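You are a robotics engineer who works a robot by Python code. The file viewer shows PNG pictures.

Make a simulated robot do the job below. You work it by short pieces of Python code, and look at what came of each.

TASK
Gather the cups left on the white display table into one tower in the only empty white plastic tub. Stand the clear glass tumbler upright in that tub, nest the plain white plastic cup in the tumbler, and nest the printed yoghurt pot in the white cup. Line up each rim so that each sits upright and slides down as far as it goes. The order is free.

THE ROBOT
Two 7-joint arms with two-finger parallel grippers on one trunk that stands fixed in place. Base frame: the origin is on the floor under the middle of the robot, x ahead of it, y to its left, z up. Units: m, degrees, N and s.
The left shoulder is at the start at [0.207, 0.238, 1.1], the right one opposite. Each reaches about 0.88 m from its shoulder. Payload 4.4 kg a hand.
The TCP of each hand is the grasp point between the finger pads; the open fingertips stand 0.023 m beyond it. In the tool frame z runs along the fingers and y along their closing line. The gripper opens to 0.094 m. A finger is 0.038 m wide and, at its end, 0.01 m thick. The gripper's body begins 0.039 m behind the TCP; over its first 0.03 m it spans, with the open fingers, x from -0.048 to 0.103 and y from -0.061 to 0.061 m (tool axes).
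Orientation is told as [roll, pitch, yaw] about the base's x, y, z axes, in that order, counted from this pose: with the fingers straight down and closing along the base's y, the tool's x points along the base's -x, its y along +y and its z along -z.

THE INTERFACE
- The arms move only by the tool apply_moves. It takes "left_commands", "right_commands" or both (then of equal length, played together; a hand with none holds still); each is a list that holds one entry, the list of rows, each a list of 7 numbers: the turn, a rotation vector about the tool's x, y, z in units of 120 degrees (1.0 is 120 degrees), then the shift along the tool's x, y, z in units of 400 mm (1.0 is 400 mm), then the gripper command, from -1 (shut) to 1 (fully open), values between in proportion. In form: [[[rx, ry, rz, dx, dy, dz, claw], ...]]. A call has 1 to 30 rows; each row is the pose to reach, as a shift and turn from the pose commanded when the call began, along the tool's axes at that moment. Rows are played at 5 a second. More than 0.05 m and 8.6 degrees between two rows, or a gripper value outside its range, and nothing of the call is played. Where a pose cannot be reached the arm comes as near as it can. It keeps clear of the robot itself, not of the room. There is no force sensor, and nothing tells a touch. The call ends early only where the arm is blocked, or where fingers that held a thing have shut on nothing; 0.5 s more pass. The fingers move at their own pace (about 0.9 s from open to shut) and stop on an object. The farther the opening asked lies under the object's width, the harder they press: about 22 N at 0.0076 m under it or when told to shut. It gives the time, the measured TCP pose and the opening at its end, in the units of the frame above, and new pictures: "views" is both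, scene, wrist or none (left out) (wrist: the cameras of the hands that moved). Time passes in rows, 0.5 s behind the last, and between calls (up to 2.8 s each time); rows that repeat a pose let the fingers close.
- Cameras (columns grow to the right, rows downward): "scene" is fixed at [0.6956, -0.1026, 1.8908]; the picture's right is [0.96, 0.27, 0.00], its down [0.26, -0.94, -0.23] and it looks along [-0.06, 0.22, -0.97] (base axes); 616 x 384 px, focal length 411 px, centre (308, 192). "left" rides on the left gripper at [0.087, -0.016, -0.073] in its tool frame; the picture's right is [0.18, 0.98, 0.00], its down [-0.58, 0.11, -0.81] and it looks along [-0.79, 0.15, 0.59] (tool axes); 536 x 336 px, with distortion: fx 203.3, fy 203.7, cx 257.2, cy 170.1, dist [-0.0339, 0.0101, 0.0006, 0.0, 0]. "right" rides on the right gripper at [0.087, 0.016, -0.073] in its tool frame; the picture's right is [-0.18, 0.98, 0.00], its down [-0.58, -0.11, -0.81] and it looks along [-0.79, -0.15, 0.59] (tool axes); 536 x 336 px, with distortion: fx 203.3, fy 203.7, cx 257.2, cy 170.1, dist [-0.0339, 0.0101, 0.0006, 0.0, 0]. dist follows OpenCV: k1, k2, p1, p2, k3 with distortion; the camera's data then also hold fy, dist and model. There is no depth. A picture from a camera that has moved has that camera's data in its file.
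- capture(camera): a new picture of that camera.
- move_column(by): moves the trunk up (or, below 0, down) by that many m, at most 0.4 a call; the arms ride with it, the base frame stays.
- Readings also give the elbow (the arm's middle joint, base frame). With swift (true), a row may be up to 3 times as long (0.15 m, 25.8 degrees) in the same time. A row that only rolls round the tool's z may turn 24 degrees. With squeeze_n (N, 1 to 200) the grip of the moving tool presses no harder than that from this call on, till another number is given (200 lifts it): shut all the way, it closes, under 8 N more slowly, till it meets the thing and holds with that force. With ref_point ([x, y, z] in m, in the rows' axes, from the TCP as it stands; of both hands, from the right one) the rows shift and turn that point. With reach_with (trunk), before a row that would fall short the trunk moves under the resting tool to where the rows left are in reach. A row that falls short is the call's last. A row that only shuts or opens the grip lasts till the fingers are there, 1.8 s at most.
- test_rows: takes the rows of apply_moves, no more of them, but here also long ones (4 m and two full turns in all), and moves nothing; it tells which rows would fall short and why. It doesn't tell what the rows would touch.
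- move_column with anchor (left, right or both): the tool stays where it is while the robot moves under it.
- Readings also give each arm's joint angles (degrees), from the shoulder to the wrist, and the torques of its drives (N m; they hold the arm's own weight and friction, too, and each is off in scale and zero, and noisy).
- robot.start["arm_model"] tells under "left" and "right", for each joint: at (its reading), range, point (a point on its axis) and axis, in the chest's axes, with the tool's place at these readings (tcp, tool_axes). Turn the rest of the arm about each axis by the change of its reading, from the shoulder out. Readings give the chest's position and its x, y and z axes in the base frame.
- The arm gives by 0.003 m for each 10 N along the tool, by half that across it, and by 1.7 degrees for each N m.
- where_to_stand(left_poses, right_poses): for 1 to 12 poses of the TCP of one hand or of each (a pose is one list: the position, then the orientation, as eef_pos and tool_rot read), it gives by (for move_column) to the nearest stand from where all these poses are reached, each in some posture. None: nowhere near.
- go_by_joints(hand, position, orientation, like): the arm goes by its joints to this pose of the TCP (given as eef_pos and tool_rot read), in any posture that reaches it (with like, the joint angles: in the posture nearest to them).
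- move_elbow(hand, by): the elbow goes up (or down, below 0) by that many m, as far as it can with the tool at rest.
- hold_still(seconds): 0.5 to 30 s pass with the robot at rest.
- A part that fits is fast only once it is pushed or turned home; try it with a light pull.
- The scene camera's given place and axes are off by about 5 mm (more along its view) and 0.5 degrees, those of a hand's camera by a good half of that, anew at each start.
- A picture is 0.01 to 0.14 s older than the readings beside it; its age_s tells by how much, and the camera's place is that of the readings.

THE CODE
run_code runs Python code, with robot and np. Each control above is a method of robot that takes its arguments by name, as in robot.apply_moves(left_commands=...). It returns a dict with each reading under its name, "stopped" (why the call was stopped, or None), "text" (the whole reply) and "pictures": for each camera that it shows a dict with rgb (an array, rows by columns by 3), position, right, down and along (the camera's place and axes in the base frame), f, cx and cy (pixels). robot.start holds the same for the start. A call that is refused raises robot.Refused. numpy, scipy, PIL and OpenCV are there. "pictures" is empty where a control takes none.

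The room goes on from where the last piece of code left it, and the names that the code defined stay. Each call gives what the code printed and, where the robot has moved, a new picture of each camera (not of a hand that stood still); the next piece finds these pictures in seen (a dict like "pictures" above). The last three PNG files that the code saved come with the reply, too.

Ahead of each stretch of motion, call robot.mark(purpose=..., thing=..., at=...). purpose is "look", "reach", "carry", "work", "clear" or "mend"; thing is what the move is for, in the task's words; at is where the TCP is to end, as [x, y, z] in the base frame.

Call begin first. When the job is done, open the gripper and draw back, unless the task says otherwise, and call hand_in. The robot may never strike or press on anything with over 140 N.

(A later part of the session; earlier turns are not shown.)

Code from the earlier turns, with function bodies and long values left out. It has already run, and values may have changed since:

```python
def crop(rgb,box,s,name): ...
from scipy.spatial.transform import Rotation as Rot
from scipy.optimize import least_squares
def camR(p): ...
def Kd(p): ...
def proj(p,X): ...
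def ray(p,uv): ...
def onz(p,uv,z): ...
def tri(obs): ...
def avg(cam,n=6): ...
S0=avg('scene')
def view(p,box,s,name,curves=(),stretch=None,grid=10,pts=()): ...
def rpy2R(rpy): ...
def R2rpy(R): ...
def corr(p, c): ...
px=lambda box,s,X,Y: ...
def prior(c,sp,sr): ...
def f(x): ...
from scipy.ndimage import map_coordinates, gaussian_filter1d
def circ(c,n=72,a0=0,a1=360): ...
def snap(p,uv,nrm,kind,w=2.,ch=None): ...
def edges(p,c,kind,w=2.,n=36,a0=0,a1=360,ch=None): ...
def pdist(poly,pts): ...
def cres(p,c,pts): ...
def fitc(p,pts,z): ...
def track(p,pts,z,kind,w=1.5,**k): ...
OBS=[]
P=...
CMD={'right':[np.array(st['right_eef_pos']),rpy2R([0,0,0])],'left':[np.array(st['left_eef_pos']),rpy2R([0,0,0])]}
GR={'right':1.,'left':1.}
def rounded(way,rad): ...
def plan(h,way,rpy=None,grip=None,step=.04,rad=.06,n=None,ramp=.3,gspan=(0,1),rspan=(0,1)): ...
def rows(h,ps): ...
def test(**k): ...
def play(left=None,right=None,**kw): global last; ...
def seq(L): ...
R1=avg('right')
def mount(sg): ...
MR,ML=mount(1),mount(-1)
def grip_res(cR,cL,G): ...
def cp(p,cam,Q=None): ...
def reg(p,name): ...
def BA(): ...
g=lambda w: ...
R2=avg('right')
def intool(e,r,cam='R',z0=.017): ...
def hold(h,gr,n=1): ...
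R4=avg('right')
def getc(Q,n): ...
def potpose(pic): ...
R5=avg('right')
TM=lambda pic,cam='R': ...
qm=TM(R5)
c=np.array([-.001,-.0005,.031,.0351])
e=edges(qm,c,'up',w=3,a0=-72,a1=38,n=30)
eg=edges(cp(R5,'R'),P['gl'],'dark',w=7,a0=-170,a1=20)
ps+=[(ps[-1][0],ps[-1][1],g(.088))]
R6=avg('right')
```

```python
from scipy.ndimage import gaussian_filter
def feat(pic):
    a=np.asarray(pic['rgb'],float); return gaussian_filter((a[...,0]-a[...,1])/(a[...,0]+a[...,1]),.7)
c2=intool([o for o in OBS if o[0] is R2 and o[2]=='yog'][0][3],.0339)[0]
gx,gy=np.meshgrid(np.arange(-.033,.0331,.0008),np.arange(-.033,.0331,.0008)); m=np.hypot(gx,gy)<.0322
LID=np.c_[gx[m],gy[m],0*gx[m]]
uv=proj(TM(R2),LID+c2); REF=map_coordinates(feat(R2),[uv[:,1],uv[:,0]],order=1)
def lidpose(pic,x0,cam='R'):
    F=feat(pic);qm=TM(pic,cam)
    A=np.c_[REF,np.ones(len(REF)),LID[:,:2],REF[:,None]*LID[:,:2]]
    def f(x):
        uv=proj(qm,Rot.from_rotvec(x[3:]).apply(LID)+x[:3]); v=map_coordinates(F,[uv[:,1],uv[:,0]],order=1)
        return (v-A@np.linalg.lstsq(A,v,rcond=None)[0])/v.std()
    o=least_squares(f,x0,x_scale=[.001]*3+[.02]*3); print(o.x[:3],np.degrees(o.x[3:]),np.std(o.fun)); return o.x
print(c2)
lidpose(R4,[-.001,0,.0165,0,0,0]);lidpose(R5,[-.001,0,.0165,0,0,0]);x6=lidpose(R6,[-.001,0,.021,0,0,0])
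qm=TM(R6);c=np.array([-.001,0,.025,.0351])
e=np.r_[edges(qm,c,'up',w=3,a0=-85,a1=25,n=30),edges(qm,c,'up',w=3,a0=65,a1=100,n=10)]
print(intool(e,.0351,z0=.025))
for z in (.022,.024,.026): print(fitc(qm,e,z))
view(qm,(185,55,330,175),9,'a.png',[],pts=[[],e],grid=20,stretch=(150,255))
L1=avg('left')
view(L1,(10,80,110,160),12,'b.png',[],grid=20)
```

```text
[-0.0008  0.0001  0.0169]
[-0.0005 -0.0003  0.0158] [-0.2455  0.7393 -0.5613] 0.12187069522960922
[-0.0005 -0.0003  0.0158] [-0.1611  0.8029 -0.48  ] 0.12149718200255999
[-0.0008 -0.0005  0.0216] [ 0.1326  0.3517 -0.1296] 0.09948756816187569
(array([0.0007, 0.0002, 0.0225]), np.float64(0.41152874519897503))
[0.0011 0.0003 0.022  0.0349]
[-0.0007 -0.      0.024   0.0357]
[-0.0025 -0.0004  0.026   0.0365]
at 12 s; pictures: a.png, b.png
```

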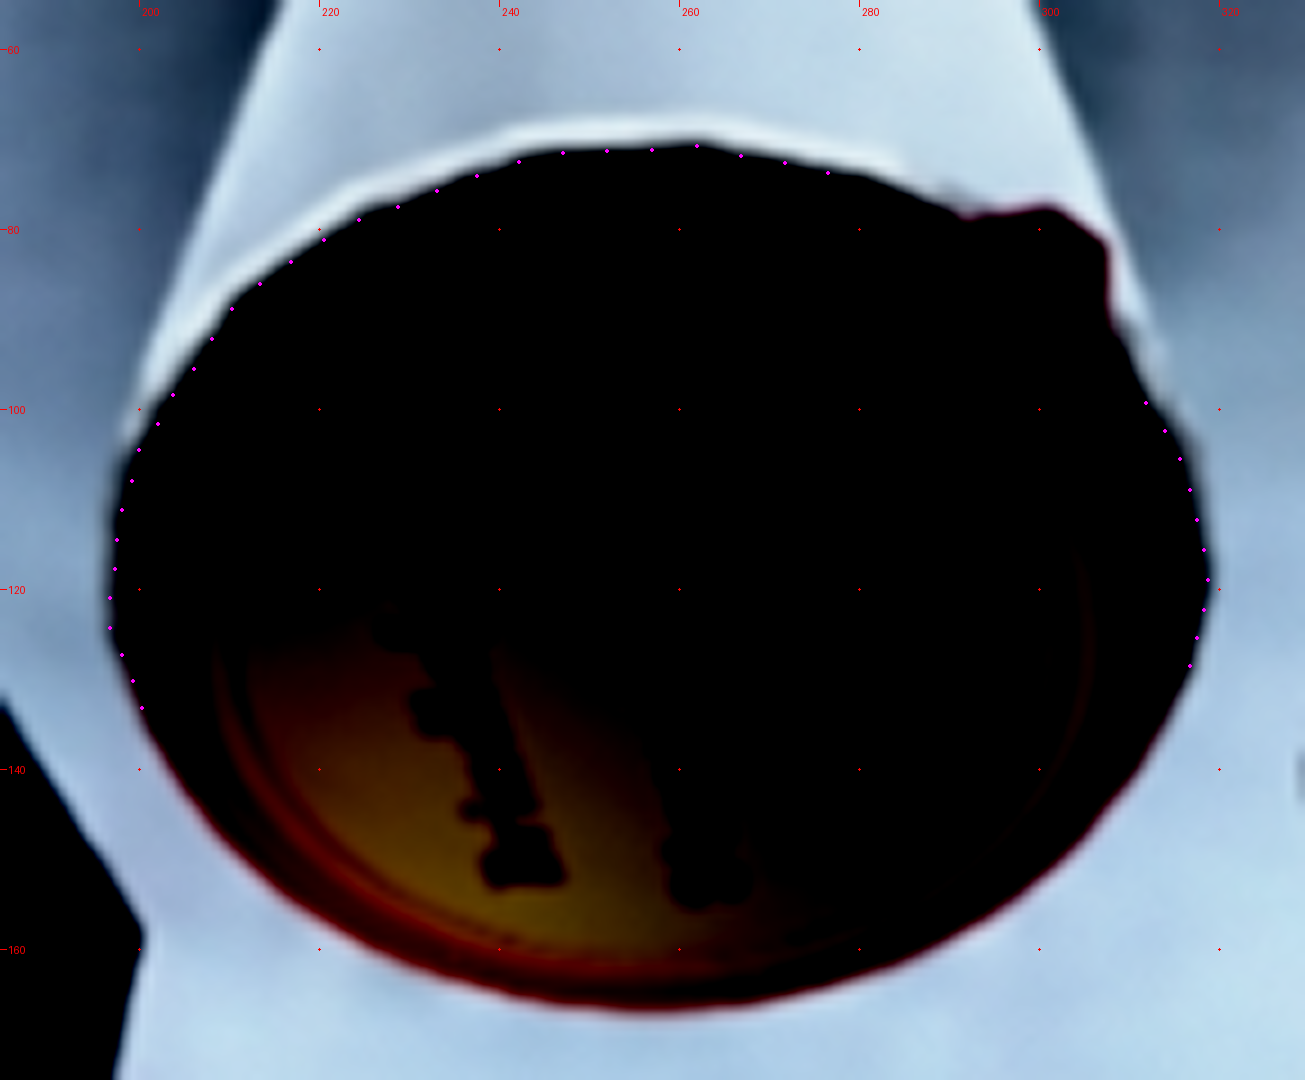

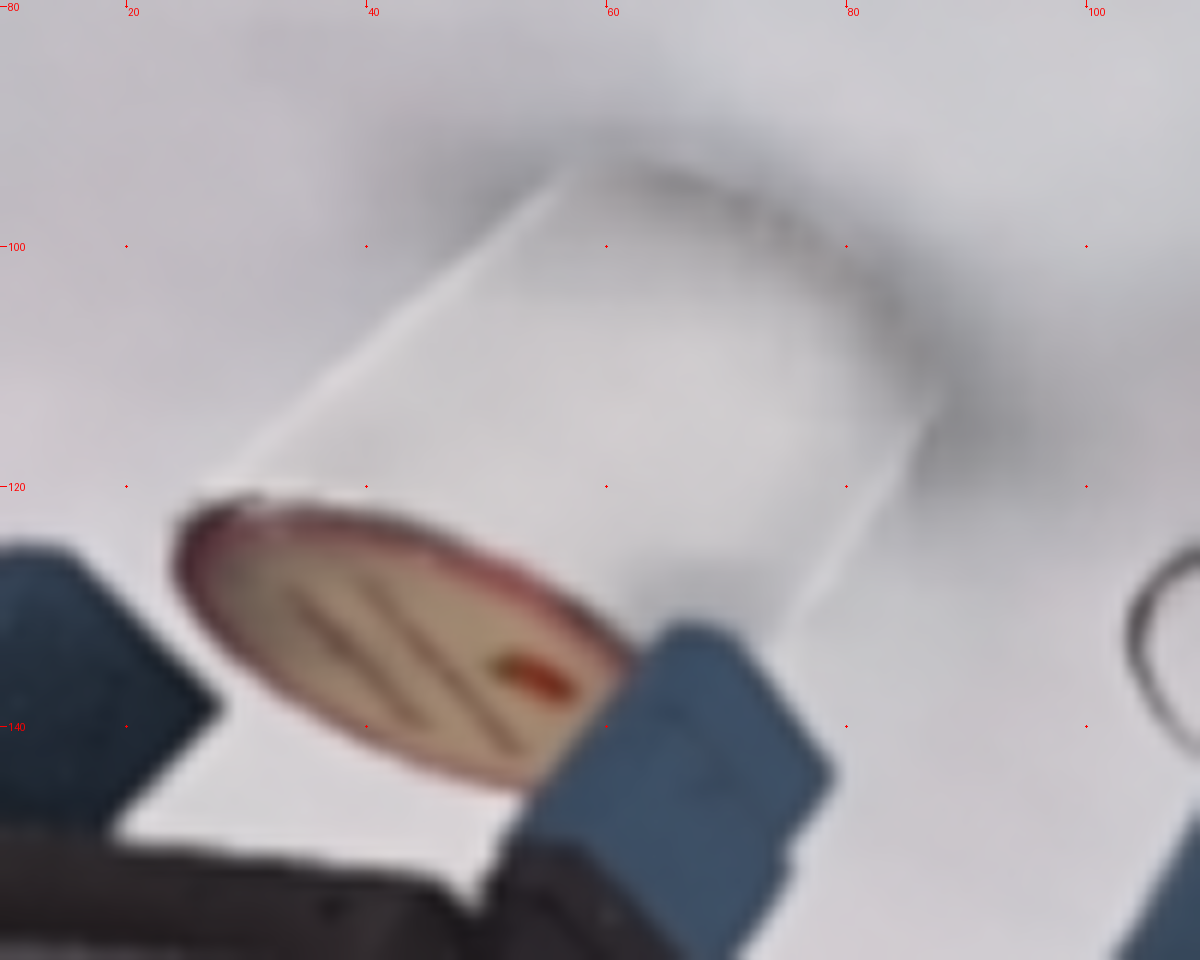

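```python
robot.mark(purpose='reach',thing='plain white plastic cup',at=[.807,-.153,.909])
ps=plan('right',[[.8087,-.1531,.909]],n=3)
ps+=[(ps[-1][0],ps[-1][1],-1.)]
play(right=ps,squeeze_n=12)
R7=avg('right');reg(R7,'R7')
x7=lidpose(R7,[-.001,0,.0106,0,0,0])
view(cp(R7,'R'),(170,10,350,195),6,'a.png',[],grid=20)
```

```text
right cmd [ 0.8087 -0.1531  0.909 ] [0. 0. 0.] 4 rows
t: 13.9
left_eef_pos: [0.5285, 0.2374, 1.1278]
left_tool_rot: [0.0, 0.0, 0.0]
left_finger_gap: 0.0941
left_joint angles: [96.0, 79.0, -26.9, 127.9, 114.4, -115.2, 78.1]
left_joint torques: [14.95, 8.26, 7.24, -4.2, 0.14, 0.07, 0.07]
left_elbow: [0.436, 0.5354, 1.1323]
right_eef_pos: [0.8064, -0.1526, 0.9077]
right_tool_rot: [-0.1, 0.2, -0.1]
right_finger_gap: 0.0725
right_joint angles: [104.2, 51.2, -66.9, 76.0, -95.1, 90.2, -132.4]
right_joint torques: [26.83, 9.09, 10.88, -0.16, -0.25, -0.04, -0.09]
right_elbow: [0.5511, -0.3885, 1.0694]
right joints allow a turn about the tool's z of: [300.0, -40.0]
trunk travel left (down, up): [-0.109, 0.28]
chest position: [0.16, -0.0001, 1.1006]
chest axes: [[0.8687, 0.0, -0.4954], [0.0, 1.0, 0.0], [0.4954, 0.0, 0.8687]]
[-0.0006 -0.0006  0.0098] [-0.0137  0.6386 -0.1532] 0.11328899587079222
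at 14 s; pictures: scene, right, a.png
```

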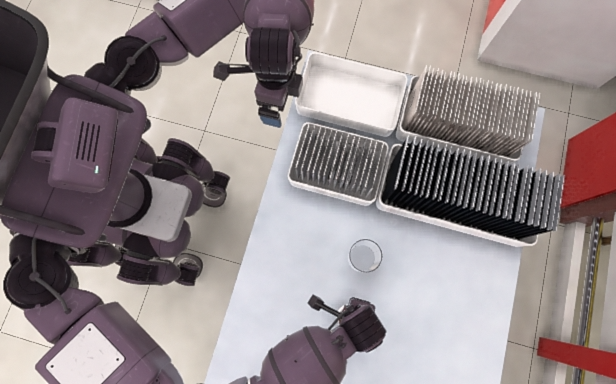

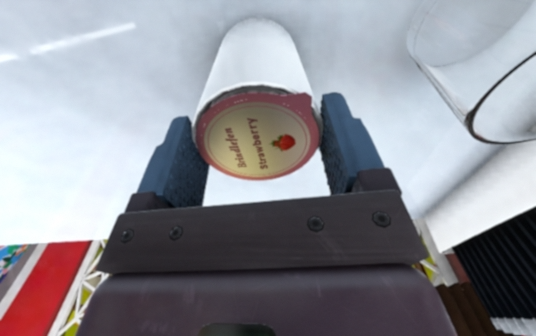

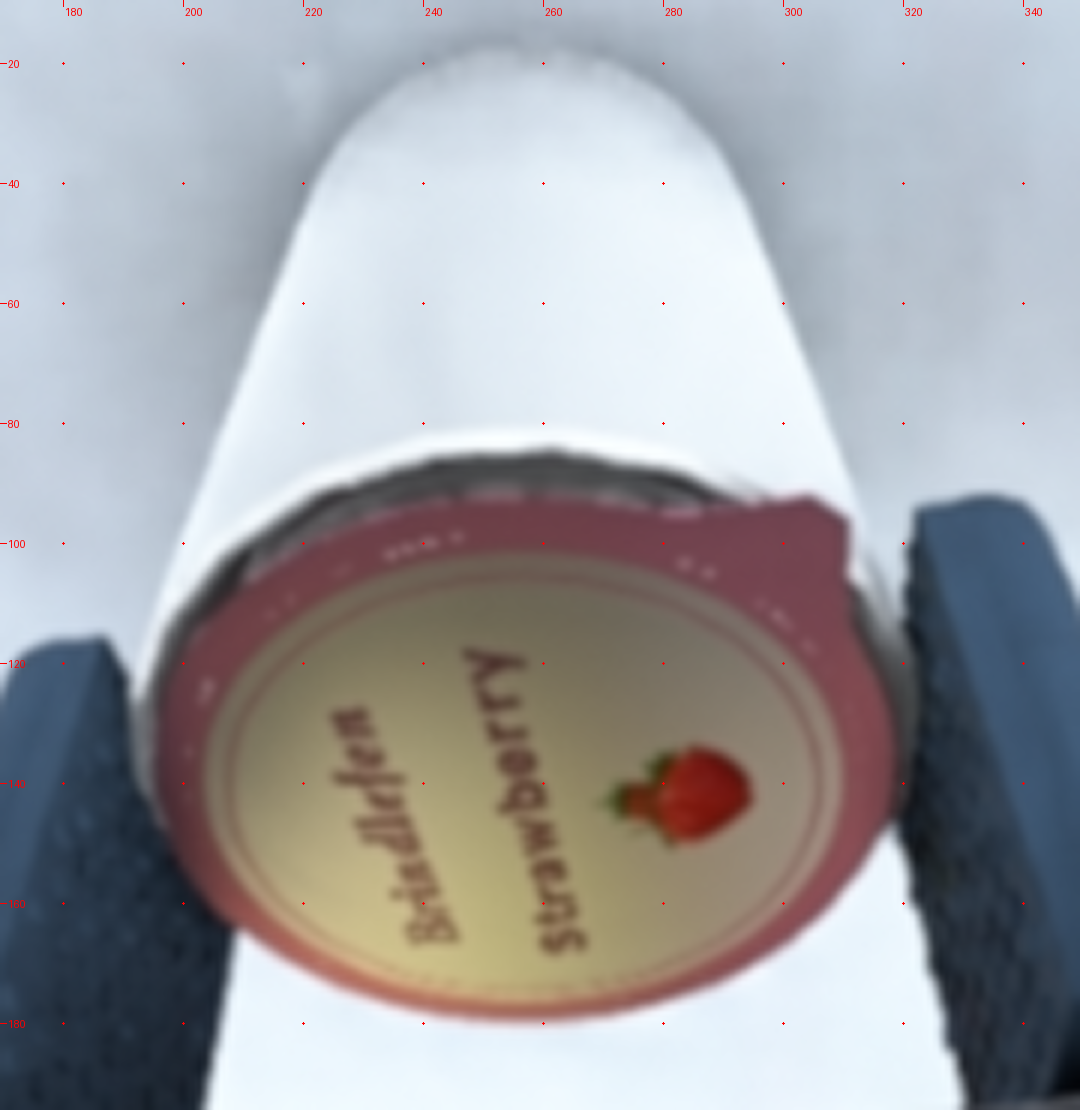

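```python
robot.mark(purpose='carry',thing='plain white plastic cup',at=[.801,0,.92])
a=CMD['right'][0]
play(right=plan('right',[[a[0],a[1],1.028],[.802,0,1.028],[.802,0,1.008]],rad=[.07,.02],step=.03))
R8=avg('right');reg(R8,'R8');L2=avg('left');reg(L2,'L2')
x8=lidpose(R8,x7)
view(cp(R8,'R'),(180,0,340,130),8,'a.png',[circ(P['gl'])],grid=20)
view(cp(L2,'L'),(50,80,190,220),7,'b.png',[],grid=20)
```

```text
right cmd [0.802 0.    1.008] [0. 0. 0.] 13 rows
t: 17.0
left_eef_pos: [0.5284, 0.2374, 1.1279]
left_tool_rot: [0.0, 0.0, 0.0]
left_finger_gap: 0.0941
left_joint angles: [96.0, 79.0, -27.0, 127.9, 114.4, -115.1, 78.1]
left_joint torques: [14.17, 7.55, 6.59, -4.47, 0.02, 0.08, 0.05]
left_elbow: [0.4364, 0.5303, 1.1328]
right_eef_pos: [0.7998, 0.0008, 1.0071]
right_tool_rot: [-0.1, 0.2, -0.1]
right_finger_gap: 0.0725
right_joint angles: [117.2, 35.0, -66.2, 65.5, -92.3, 98.3, -123.9]
right_joint torques: [30.31, 8.73, 10.83, -0.29, -0.19, -0.06, -0.15]
right_elbow: [0.5803, -0.2649, 1.1224]
right joints allow a turn about the tool's z of: [290.0, -40.0]
trunk travel left (down, up): [-0.109, 0.28]
chest position: [0.1599, -0.0001, 1.1007]
chest axes: [[0.8689, 0.0, -0.4951], [0.0, 1.0, 0.0], [0.4951, 0.0, 0.8689]]
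[-0.0003 -0.0006  0.0094] [-0.2323  1.1767 -0.4827] 0.21068274405420342
at 17 s; pictures: scene, right, a.png, b.png
```

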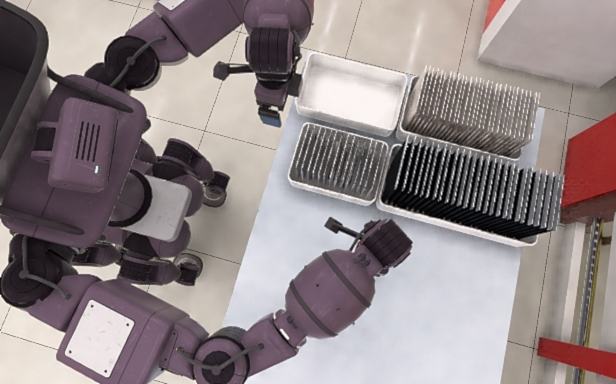

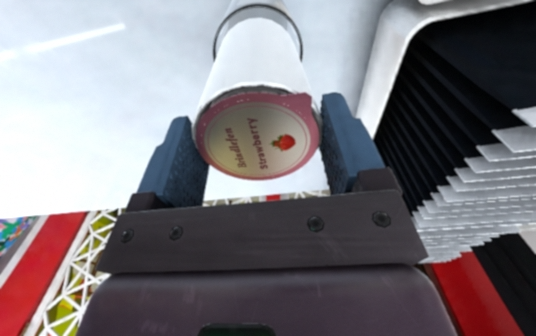

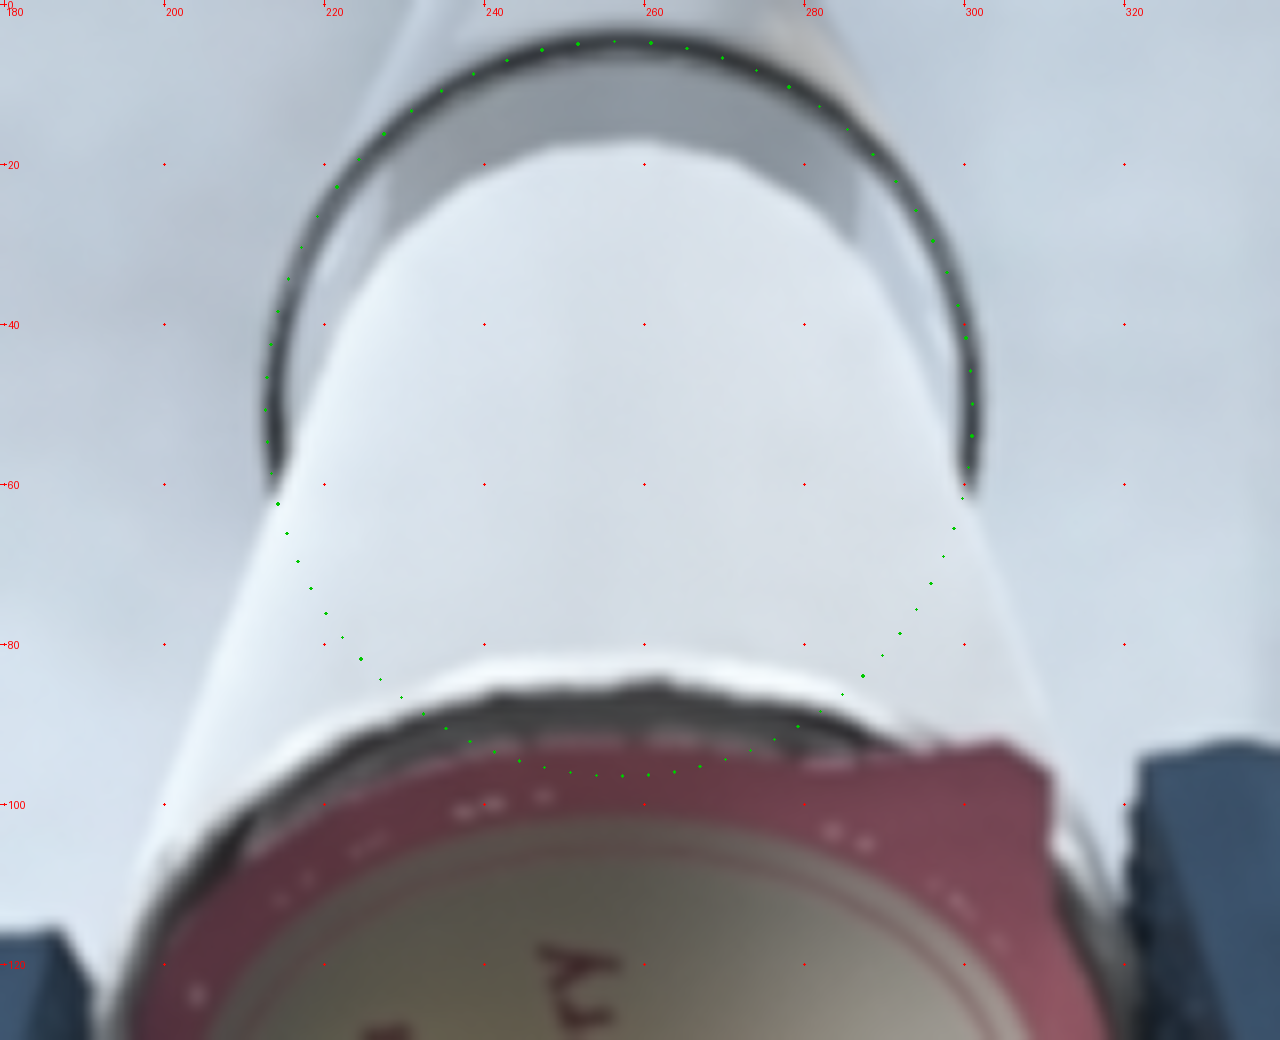

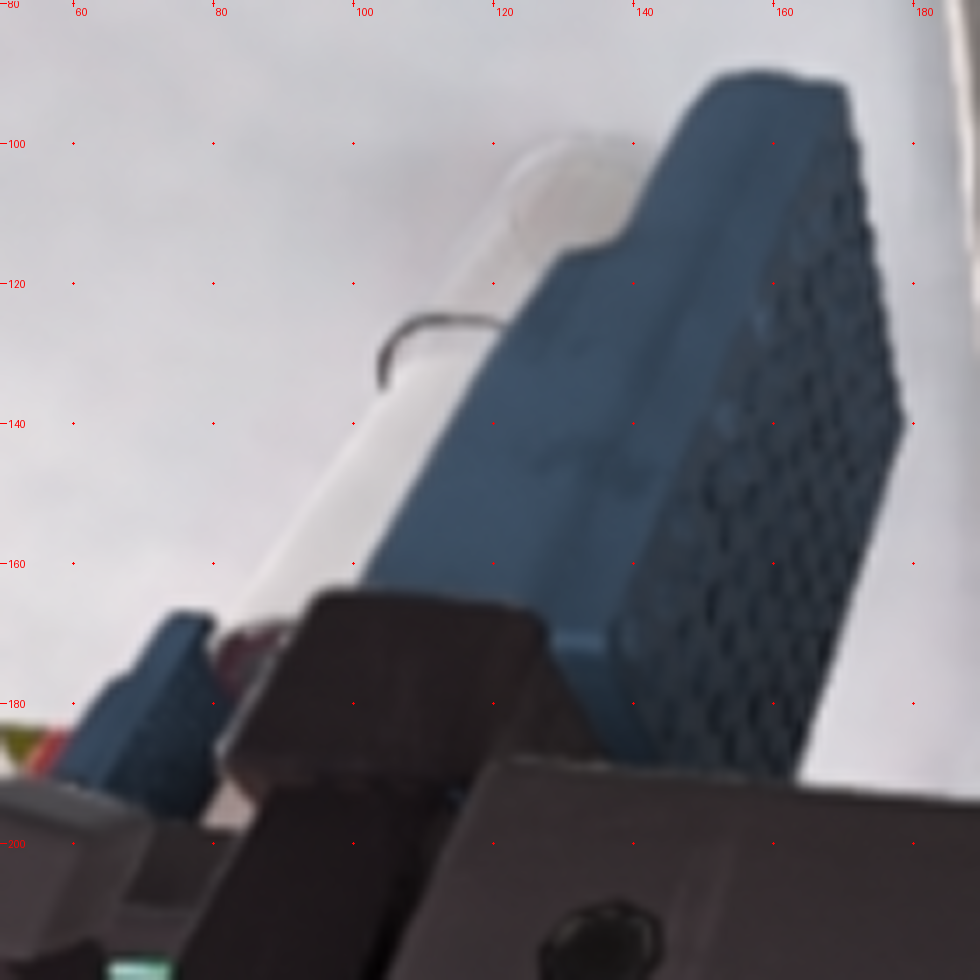

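```python
qm=TM(R8)
eg=edges(cp(R8,'R'),P['gl'],'dark',w=2.5,a0=85,a1=275)
print('glass',intool(eg,P['gl'][3],z0=.117))
for z in (.114,.116,.118): print(fitc(qm,eg,z))
eb=edges(qm,np.array([-.001,0,.105,.032]),'down',w=3,a0=-48,a1=48)
for z in (.102,.105,.107): print('base',fitc(qm,eb,z))
# tumbler floor from earlier pictures
for pic,pts in ((R5,[px((380,0),7,*a) for a in [(260,394),(320,405),(400,395),(500,365),(600,320),(700,248),(800,145),(880,35),(172,260),(185,175),(215,100),(260,25)]]),(R2,[px((410,130),8,*a) for a in [(215,400),(300,418),(400,408),(500,382),(600,340),(700,275),(745,205),(660,148)]])):
    for z in (.808,.811,.814): print(pic['id'],fitc(cp(pic,'R'),np.array(pts),z))
print({k:R8[k] for k in ('position','right','down','along')})
```

```text
glass (array([-0.0021, -0.0007,  0.1201]), np.float64(0.47183661531506965))
[ 0.0002 -0.0003  0.114   0.0379]
[-0.0007 -0.0005  0.116   0.0383]
[-0.0016 -0.0006  0.118   0.0387]
base [0.0019 0.     0.102  0.0319]
base [ 0.0005 -0.0002  0.105   0.0324]
base [-0.0004 -0.0004  0.107   0.0328]
R5 [ 0.7985 -0.0009  0.808   0.0338]
R5 [ 0.7973 -0.0032  0.811   0.0333]
R5 [ 0.796  -0.0054  0.814   0.0327]
R2 [0.8038 0.0009 0.808  0.0319]
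R2 [ 0.799  -0.0035  0.811   0.0312]
R2 [ 0.7942 -0.0078  0.814   0.0306]
{'position': array([0.7136, 0.0175, 1.0794]), 'right': array([ 0.1842,  0.9829, -0.001 ]), 'down': array([ 0.5825, -0.1083,  0.8056]), 'along': array([ 0.7917, -0.1489, -0.5924])}
at 17 s; pictures: none, as the robot has not moved
```

```python
play(right=plan('right',[[.8032,-.0002,.995],[.8032,0,.926]],step=.015,rad=.01),squeeze_n=8)
R9=avg('right');reg(R9,'R9')
x9=lidpose(R9,x8)
eg=edges(cp(R9,'R'),P['gl'],'dark',w=5,a0=100,a1=260)
print('glass',intool(eg,P['gl'][3],z0=.036))
view(cp(R9,'R'),(170,10,350,195),6,'a.png',[circ(P['gl'])],pts=[eg],grid=20)
```

```text
right cmd [0.8032 0.     0.926 ] [0. 0. 0.] 8 rows
t: 19.1
left_eef_pos: [0.5289, 0.2377, 1.1271]
left_tool_rot: [0.0, 0.1, 0.0]
left_finger_gap: 0.0941
left_joint angles: [95.8, 79.0, -27.0, 127.8, 114.3, -115.1, 78.0]
left_joint torques: [14.89, 8.6, 7.0, -4.15, 0.14, 0.0, 0.08]
left_elbow: [0.4364, 0.5303, 1.1328]
right_eef_pos: [0.8014, 0.0009, 0.9311]
right_tool_rot: [0.0, -0.5, -0.3]
right_finger_gap: 0.0726
right_joint angles: [111.7, 33.8, -68.6, 66.0, -95.9, 92.1, -123.8]
right_joint torques: [22.43, 6.03, 6.49, 0.07, 0.03, -0.09, -0.11]
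right_elbow: [0.5793, -0.2682, 1.0808]
right joints allow a turn about the tool's z of: [300.0, -40.0]
trunk travel left (down, up): [-0.109, 0.28]
chest position: [0.1587, 0.0001, 1.1012]
chest axes: [[0.8696, 0.0, -0.4938], [0.0, 1.0, 0.0001], [0.4938, -0.0001, 0.8696]]
[-0.0003 -0.0002  0.0028] [ 0.2296  1.8451 -0.6303] 0.21651570357401936
glass (array([ 0.    , -0.0005,  0.0413]), np.float64(0.9835152291531399))
at 19 s; pictures: scene, right, a.png
```

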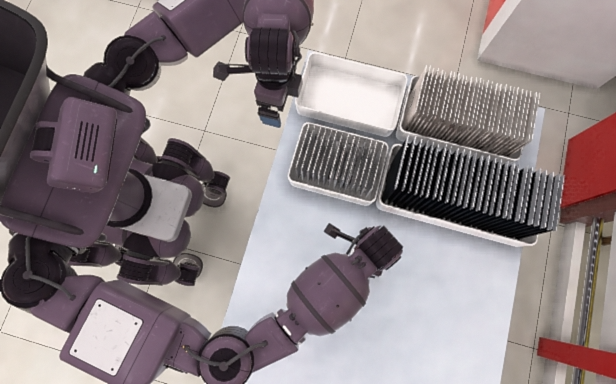

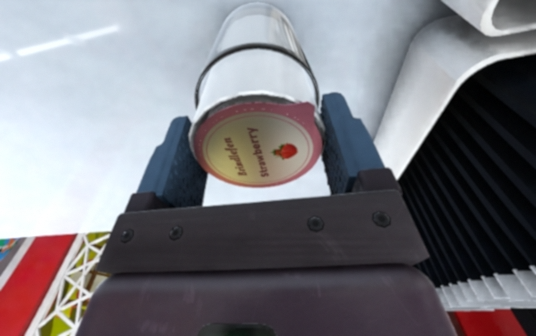

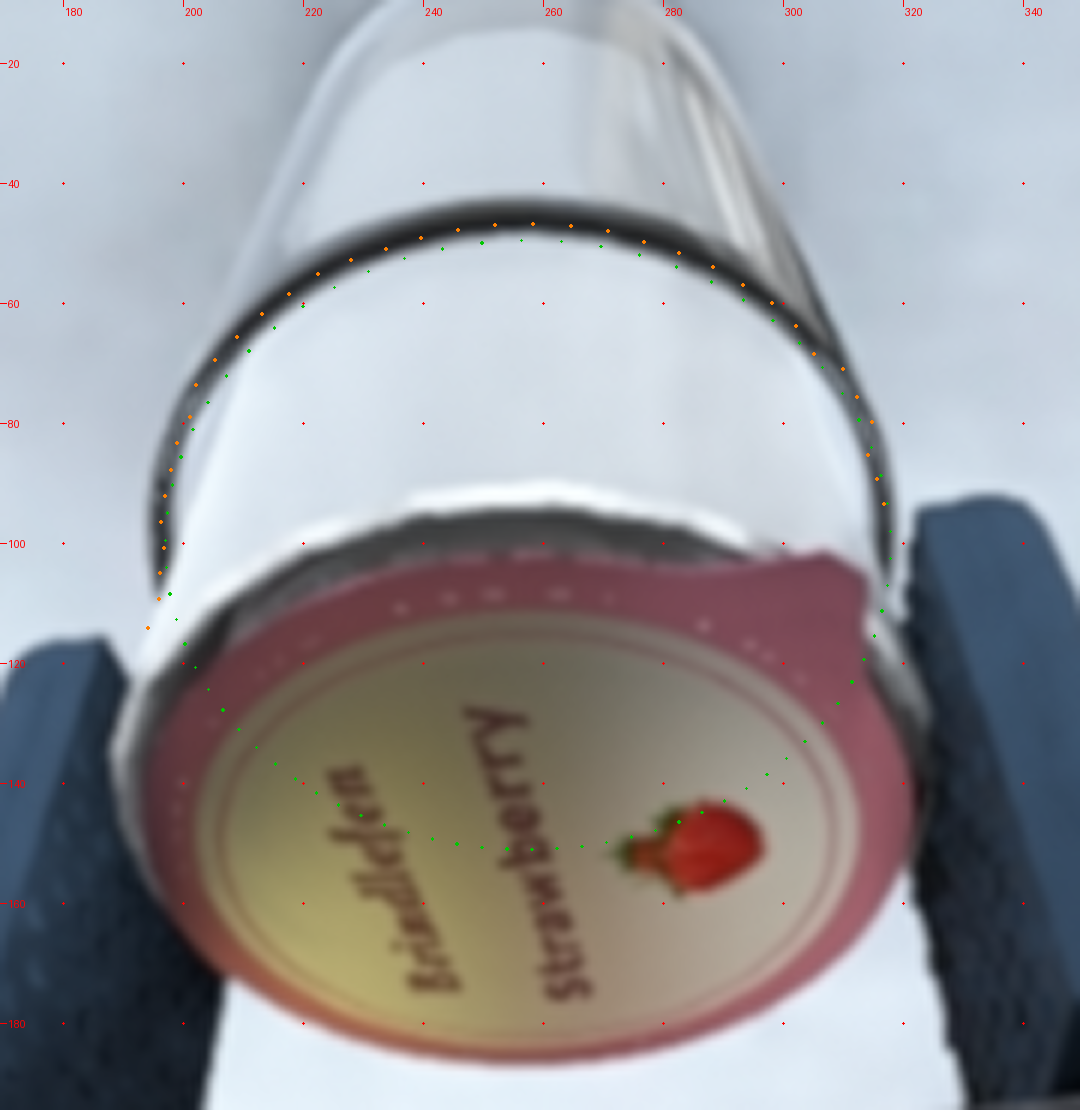

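```python
def rz(q,uv,c):
    r=ray(q,uv);o=q['position'];t=((c[:2]-o[:2])@r[:2])/(r[:2]@r[:2]);X=o+t*r;return np.array([np.linalg.norm(X[:2]-c[:2]),X[2]])
for pic,box,s,groups in ((R2,(410,130),8,{'L out':[(180,385),(300,625),(418,862)],'L in':[(210,388),(335,625),(462,860)],'R out':[(790,158),(1005,335)],'R in':[(780,205),(1005,400)]}),
   (R1,(380,75),9,{'L out':[(140,430),(330,770)],'L in':[(170,450),(350,765)],'R out':[(575,120),(990,475)],'R in':[(650,240),(900,475)]})):
    for k,v in groups.items(): print(pic['id'],k,[rz(cp(pic,'R'),px(box,s,*a),P['gl']) for a in v])
qm=TM(R9)
view(qm,(185,0,330,115),9,'a.png',[],grid=20,stretch=(130,255))
L3=avg('left');view(L3,(70,85,160,175),11,'b.png',[],grid=20,stretch=(120,255))
```

```text
R2 L out [array([0.0345, 0.8072]), array([0.0371, 0.848 ]), array([0.0393, 0.8818])]
R2 L in [array([0.0314, 0.8091]), array([0.0335, 0.8491]), array([0.035 , 0.8824])]
R2 R out [array([0.0352, 0.8089]), array([0.0373, 0.8389])]
R2 R in [array([0.0314, 0.814 ]), array([0.0333, 0.8457])]
R1 L out [array([0.0359, 0.7994]), array([0.0376, 0.8768])]
R1 L in [array([0.0337, 0.8063]), array([0.035 , 0.8771])]
R1 R out [array([0.0352, 0.791 ]), array([0.0397, 0.8783])]
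R1 R in [array([0.0318, 0.8181]), array([0.0336, 0.872 ])]
at 19 s; pictures: a.png, b.png
```

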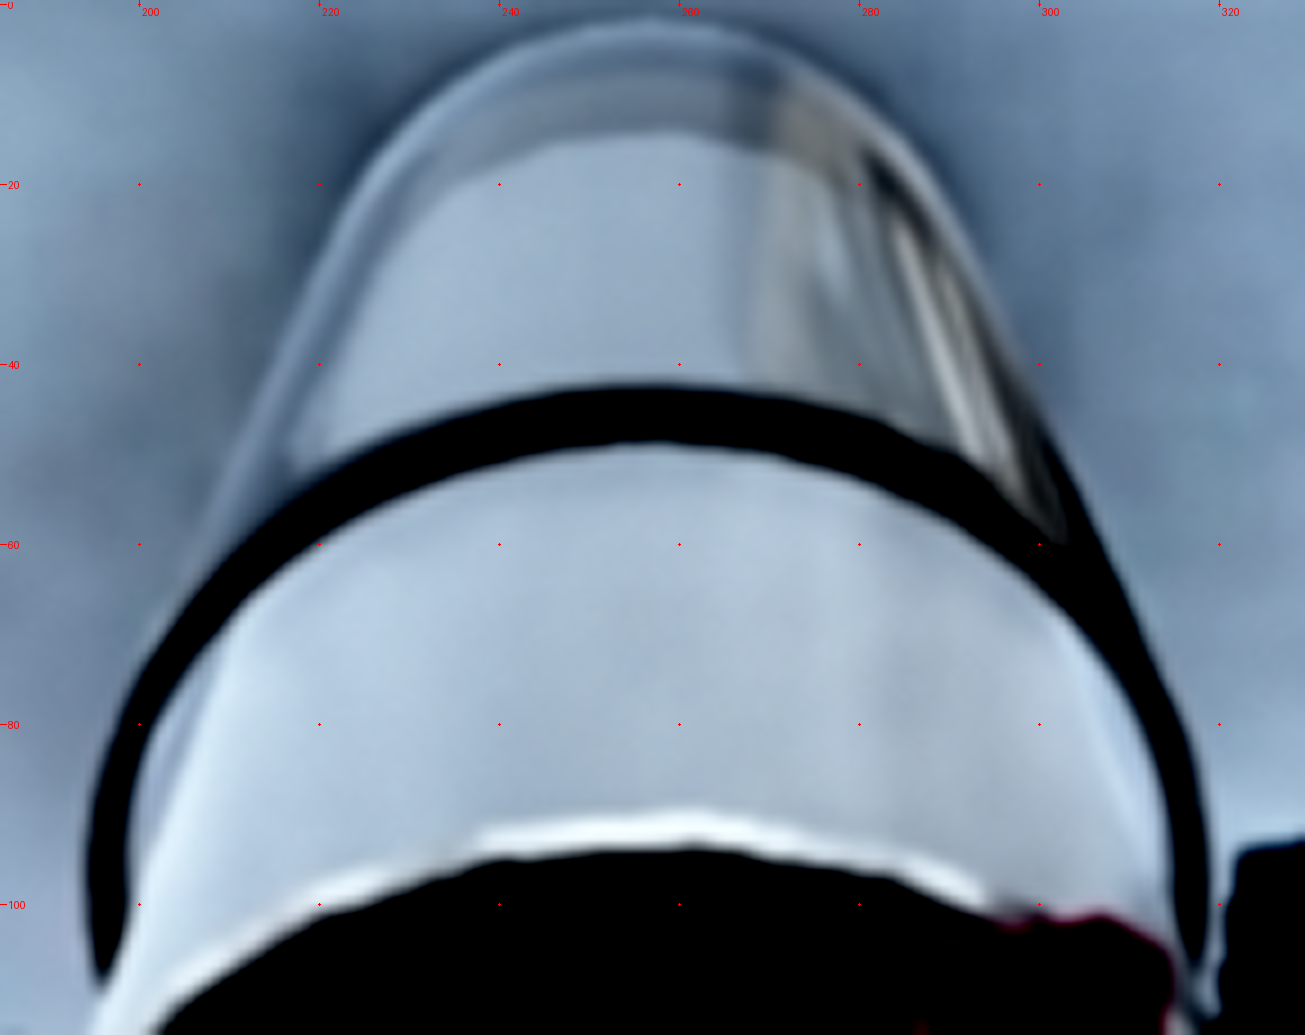

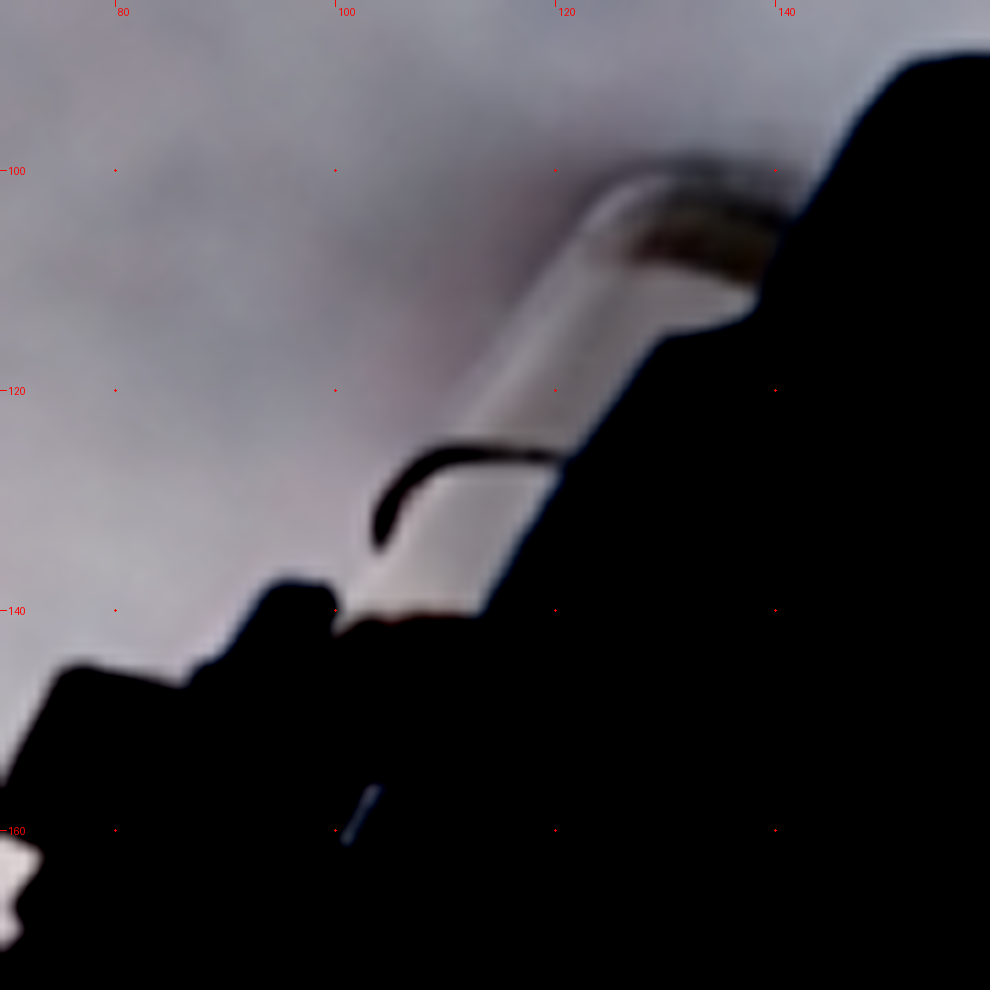

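```python
robot.mark(purpose='clear',thing='plain white plastic cup',at=[.56,-.22,1.07])
p0=CMD['right'][0].copy();Rr=CMD['right'][1]
first=[(p0+[0,0,.004],Rr,-1.),(p0+[0,0,.004],Rr,1.)]
CMD['right'][0]=first[-1][0];GR['right']=1.
ps=plan('right',[[p0[0],p0[1],1.04],[.56,-.22,1.07]],rad=.07,step=.045)
CMD['right'][0]=p0
play(right=first+ps)
R10=avg('right');reg(R10,'R10');S2=avg('scene')
gl=P['gl']
view(cp(S2,'S'),(335,225,395,285),14,'a.png',[circ(gl),circ([gl[0],gl[1],gl[2]+.039,.0339])],grid=20)
u=proj(R10,[.8,0,.87])[0].astype(int)
view(cp(R10,'R'),(u[0]-50,u[1]-50,u[0]+50,u[1]+50),9,'b.png',[],grid=20)
```

```text
right cmd [ 0.56 -0.22  1.07] [0. 0. 0.] 16 rows
t: 23.0
left_eef_pos: [0.5292, 0.2378, 1.1287]
left_tool_rot: [0.0, 0.0, -0.1]
left_finger_gap: 0.0941
left_joint angles: [96.1, 79.0, -26.9, 127.9, 114.5, -115.2, 78.1]
left_joint torques: [14.31, 8.34, 6.9, -4.27, -0.02, 0.1, 0.05]
left_elbow: [0.4356, 0.5304, 1.1309]
right_eef_pos: [0.558, -0.2191, 1.0691]
right_tool_rot: [0.0, 0.0, 0.2]
right_finger_gap: 0.094
right_joint angles: [105.8, 83.3, -51.7, 127.9, -72.2, 99.7, -107.5]
right_joint torques: [15.75, 7.09, 9.4, -3.5, -0.1, 0.09, -0.09]
right_elbow: [0.4298, -0.5342, 1.1616]
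right joints allow a turn about the tool's z of: [280.0, -70.0]
trunk travel left (down, up): [-0.109, 0.28]
chest position: [0.1592, 0.0002, 1.1011]
chest axes: [[0.8685, -0.0001, -0.4957], [0.0001, 1.0, 0.0], [0.4957, 0.0, 0.8685]]
at 23 s; pictures: scene, right, a.png, b.png
```

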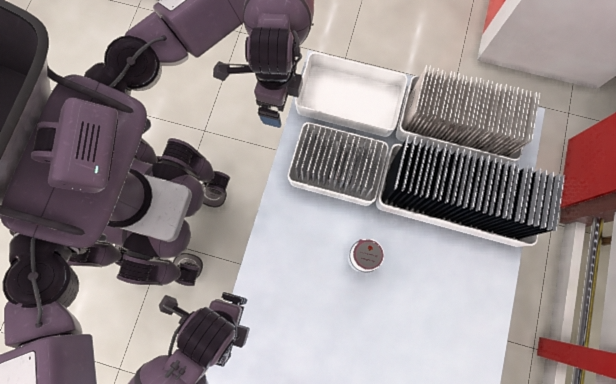

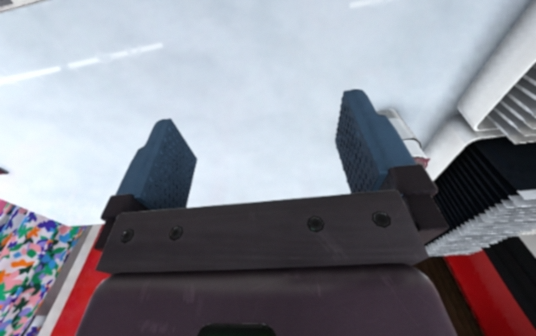

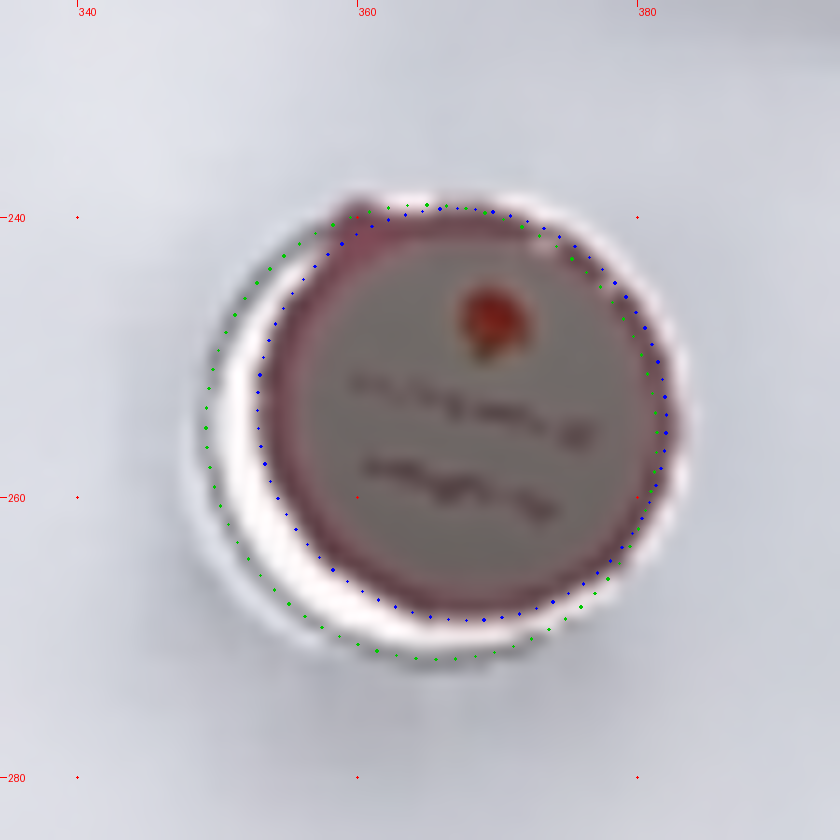

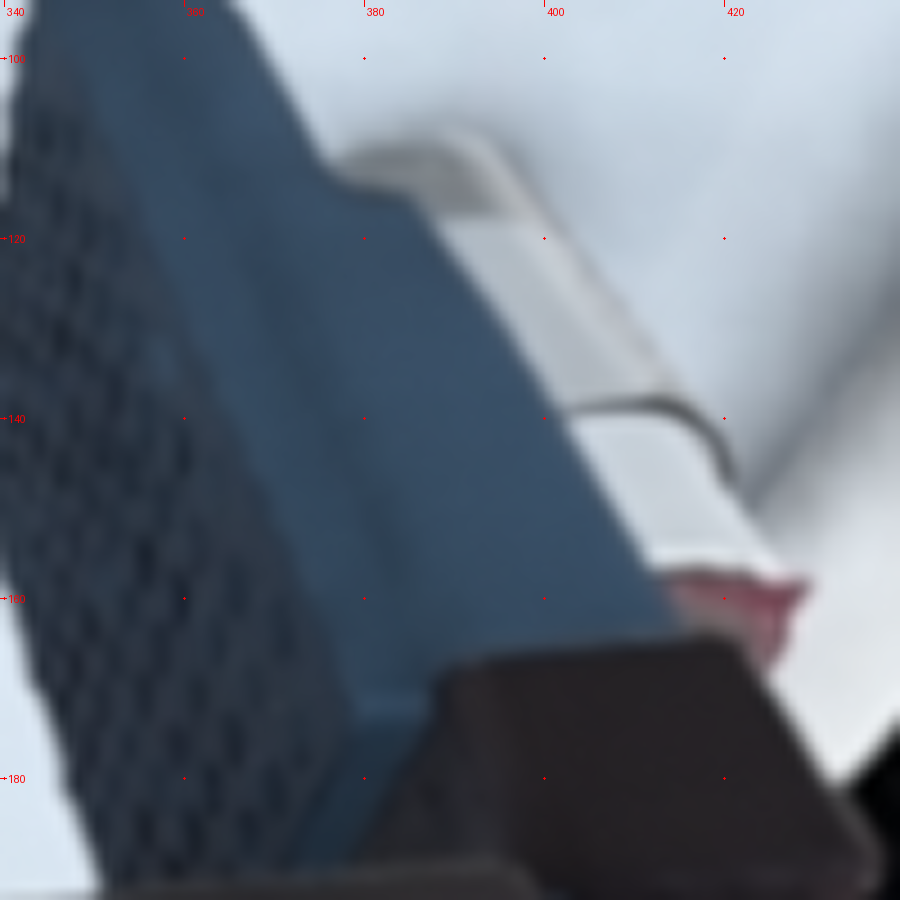

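```python
robot.mark(purpose='reach',thing='clear glass tumbler',at=[.802,0,.898])
ps=plan('left',[[.802,0,1.09],[.802,0,.975]],rad=.10,step=.046)
test(left=ps)
play(left=ps)
L4=avg('left');reg(L4,'L4')
print({k:L4[k] for k in ('position','right','down','along')})
q=cp(L4,'L');top=np.array([gl[0],gl[1],gl[2]+.039,.0339])
e=edges(q,top,'up',w=5,a0=-100,a1=100);c,_=intool(e,.0339,'L',.047);print(c,_)
xl=lidpose(L4,np.r_[c,0,0,0],'L')
eg=edges(q,gl,'dark',w=5,a0=115,a1=245);print('glass',intool(eg,gl[3],'L',.086))
view(q,(180,0,340,160),7,'a.png',[circ(gl),circ(top)],pts=[eg],grid=20)
```

```text
every row is in reach
left cmd [0.802 0.    0.975] [0. 0. 0.] 14 rows
t: 26.2
left_eef_pos: [0.8026, 0.0001, 0.9756]
left_tool_rot: [0.0, 0.0, 0.0]
left_finger_gap: 0.0941
left_joint angles: [117.9, 35.7, -73.0, 65.8, 90.9, -92.6, 55.9]
left_joint torques: [28.33, 7.13, 8.74, -1.41, 0.01, 0.12, 0.1]
left_elbow: [0.5816, 0.2687, 1.1219]
right_eef_pos: [0.5583, -0.2188, 1.069]
right_tool_rot: [0.0, 0.1, 0.2]
right_finger_gap: 0.094
right_joint angles: [105.9, 83.2, -51.7, 127.9, -72.2, 99.8, -107.5]
right_joint torques: [15.71, 7.29, 9.92, -3.44, -0.19, -0.03, -0.1]
right_elbow: [0.4298, -0.5384, 1.1608]
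left joints allow a turn about the tool's z of: [220.0, -110.0]
trunk travel left (down, up): [-0.109, 0.28]
chest position: [0.1595, 0.0002, 1.1008]
chest axes: [[0.8679, -0.0001, -0.4967], [0.0, 1.0, 0.0], [0.4967, 0.0, 0.8679]]
{'position': array([ 0.7156, -0.0167,  1.0482]), 'right': array([-0.1837,  0.983 , -0.0022]), 'down': array([0.5816, 0.1105, 0.8059]), 'along': array([ 0.7924,  0.1467, -0.5921])}
[0.0023 0.0003 0.045 ] 0.2293206694792239
code19:4: RuntimeWarning: invalid value encountered in divide
  a=np.asarray(pic['rgb'],float); return gaussian_filter((a[...,0]-a[...,1])/(a[...,0]+a[...,1]),.7)
[-0.0005  0.0008  0.0474] [-0.7824  0.8157 -1.4578] 0.13215630961408847
glass (array([0.0005, 0.0007, 0.0866]), np.float64(0.4264687539636768))
at 26 s; pictures: scene, left, a.png
```

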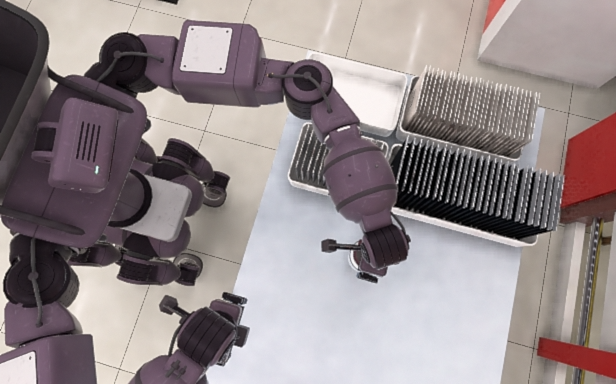

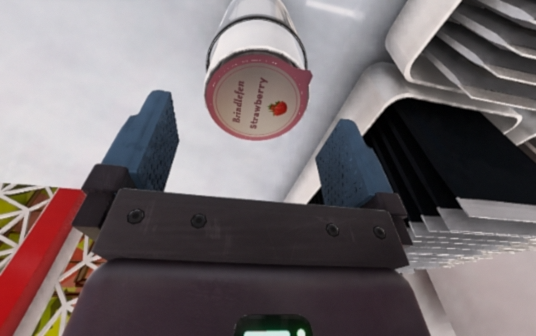

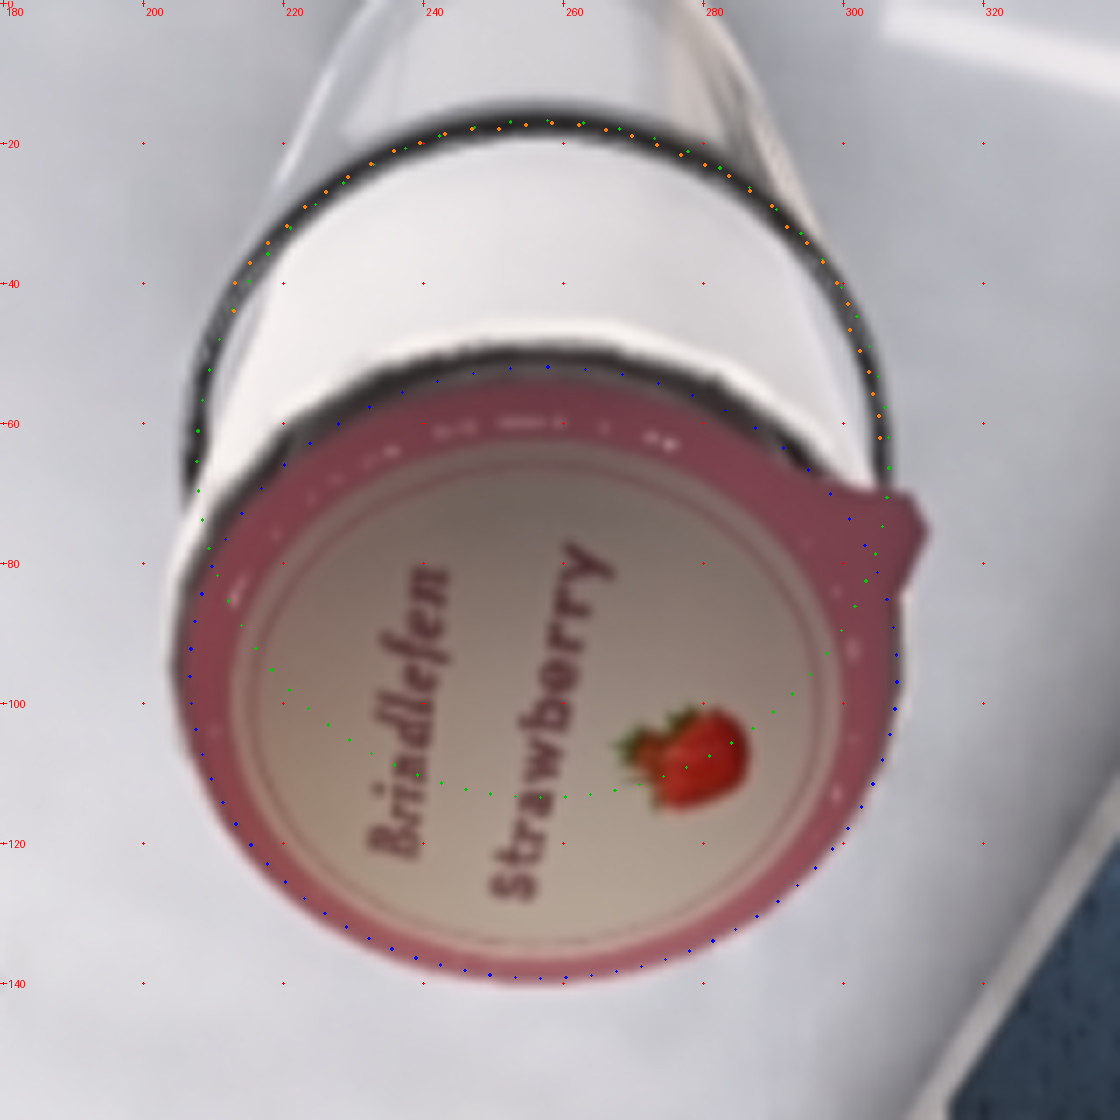

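```python
ps=plan('left',[[.802,.0006,.900]],step=.02)
ps+=[(ps[-1][0],ps[-1][1],-1.)]
play(left=ps,squeeze_n=20)
L5=avg('left');reg(L5,'L5');q=cp(L5,'L')
eg=edges(q,gl,'dark',w=5,a0=115,a1=245);print('glass',intool(eg,gl[3],'L',.012))
view(q,(140,0,380,220),5,'a.png',[circ(gl)],pts=[eg],grid=20)
# tub outline from the scene camera
print(onz(cp(S0,'S'),np.array([px((260,30),5,*a) for a in [(300,410),(560,484),(350,130),(650,203),(195,310),(710,370)]]),.86))
```

```text
left cmd [0.802  0.0006 0.9   ] [0. 0. 0.] 7 rows
t: 28.8
left_eef_pos: [0.8022, 0.0007, 0.9001]
left_tool_rot: [0.0, 0.0, -0.1]
left_finger_gap: 0.0791
left_joint angles: [112.5, 34.0, -75.4, 65.2, 87.8, -86.8, 55.5]
left_joint torques: [28.06, 7.07, 8.56, -1.1, 0.06, 0.1, 0.04]
left_elbow: [0.5815, 0.2671, 1.0824]
right_eef_pos: [0.5583, -0.2189, 1.0689]
right_tool_rot: [0.0, 0.1, 0.2]
right_finger_gap: 0.094
right_joint angles: [105.8, 83.2, -51.8, 127.9, -72.3, 99.7, -107.6]
right_joint torques: [16.23, 7.63, 9.62, -3.33, -0.21, 0.04, -0.07]
right_elbow: [0.4307, -0.5339, 1.1634]
left joints allow a turn about the tool's z of: [220.0, -110.0]
trunk travel left (down, up): [-0.109, 0.28]
chest position: [0.1591, 0.0002, 1.1014]
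chest axes: [[0.8689, 0.0, -0.495], [0.0, 1.0, 0.0], [0.495, 0.0, 0.8689]]
glass (array([0.0022, 0.    , 0.0078]), np.float64(0.9796141734451009))
[[0.5942 0.343  0.86  ]
 [0.7392 0.3391 0.86  ]
 [0.5769 0.5121 0.86  ]
 [0.748  0.5129 0.86  ]
 [0.5236 0.3843 0.86  ]
 [0.8018 0.4246 0.86  ]]
at 29 s; pictures: scene, left, a.png
```

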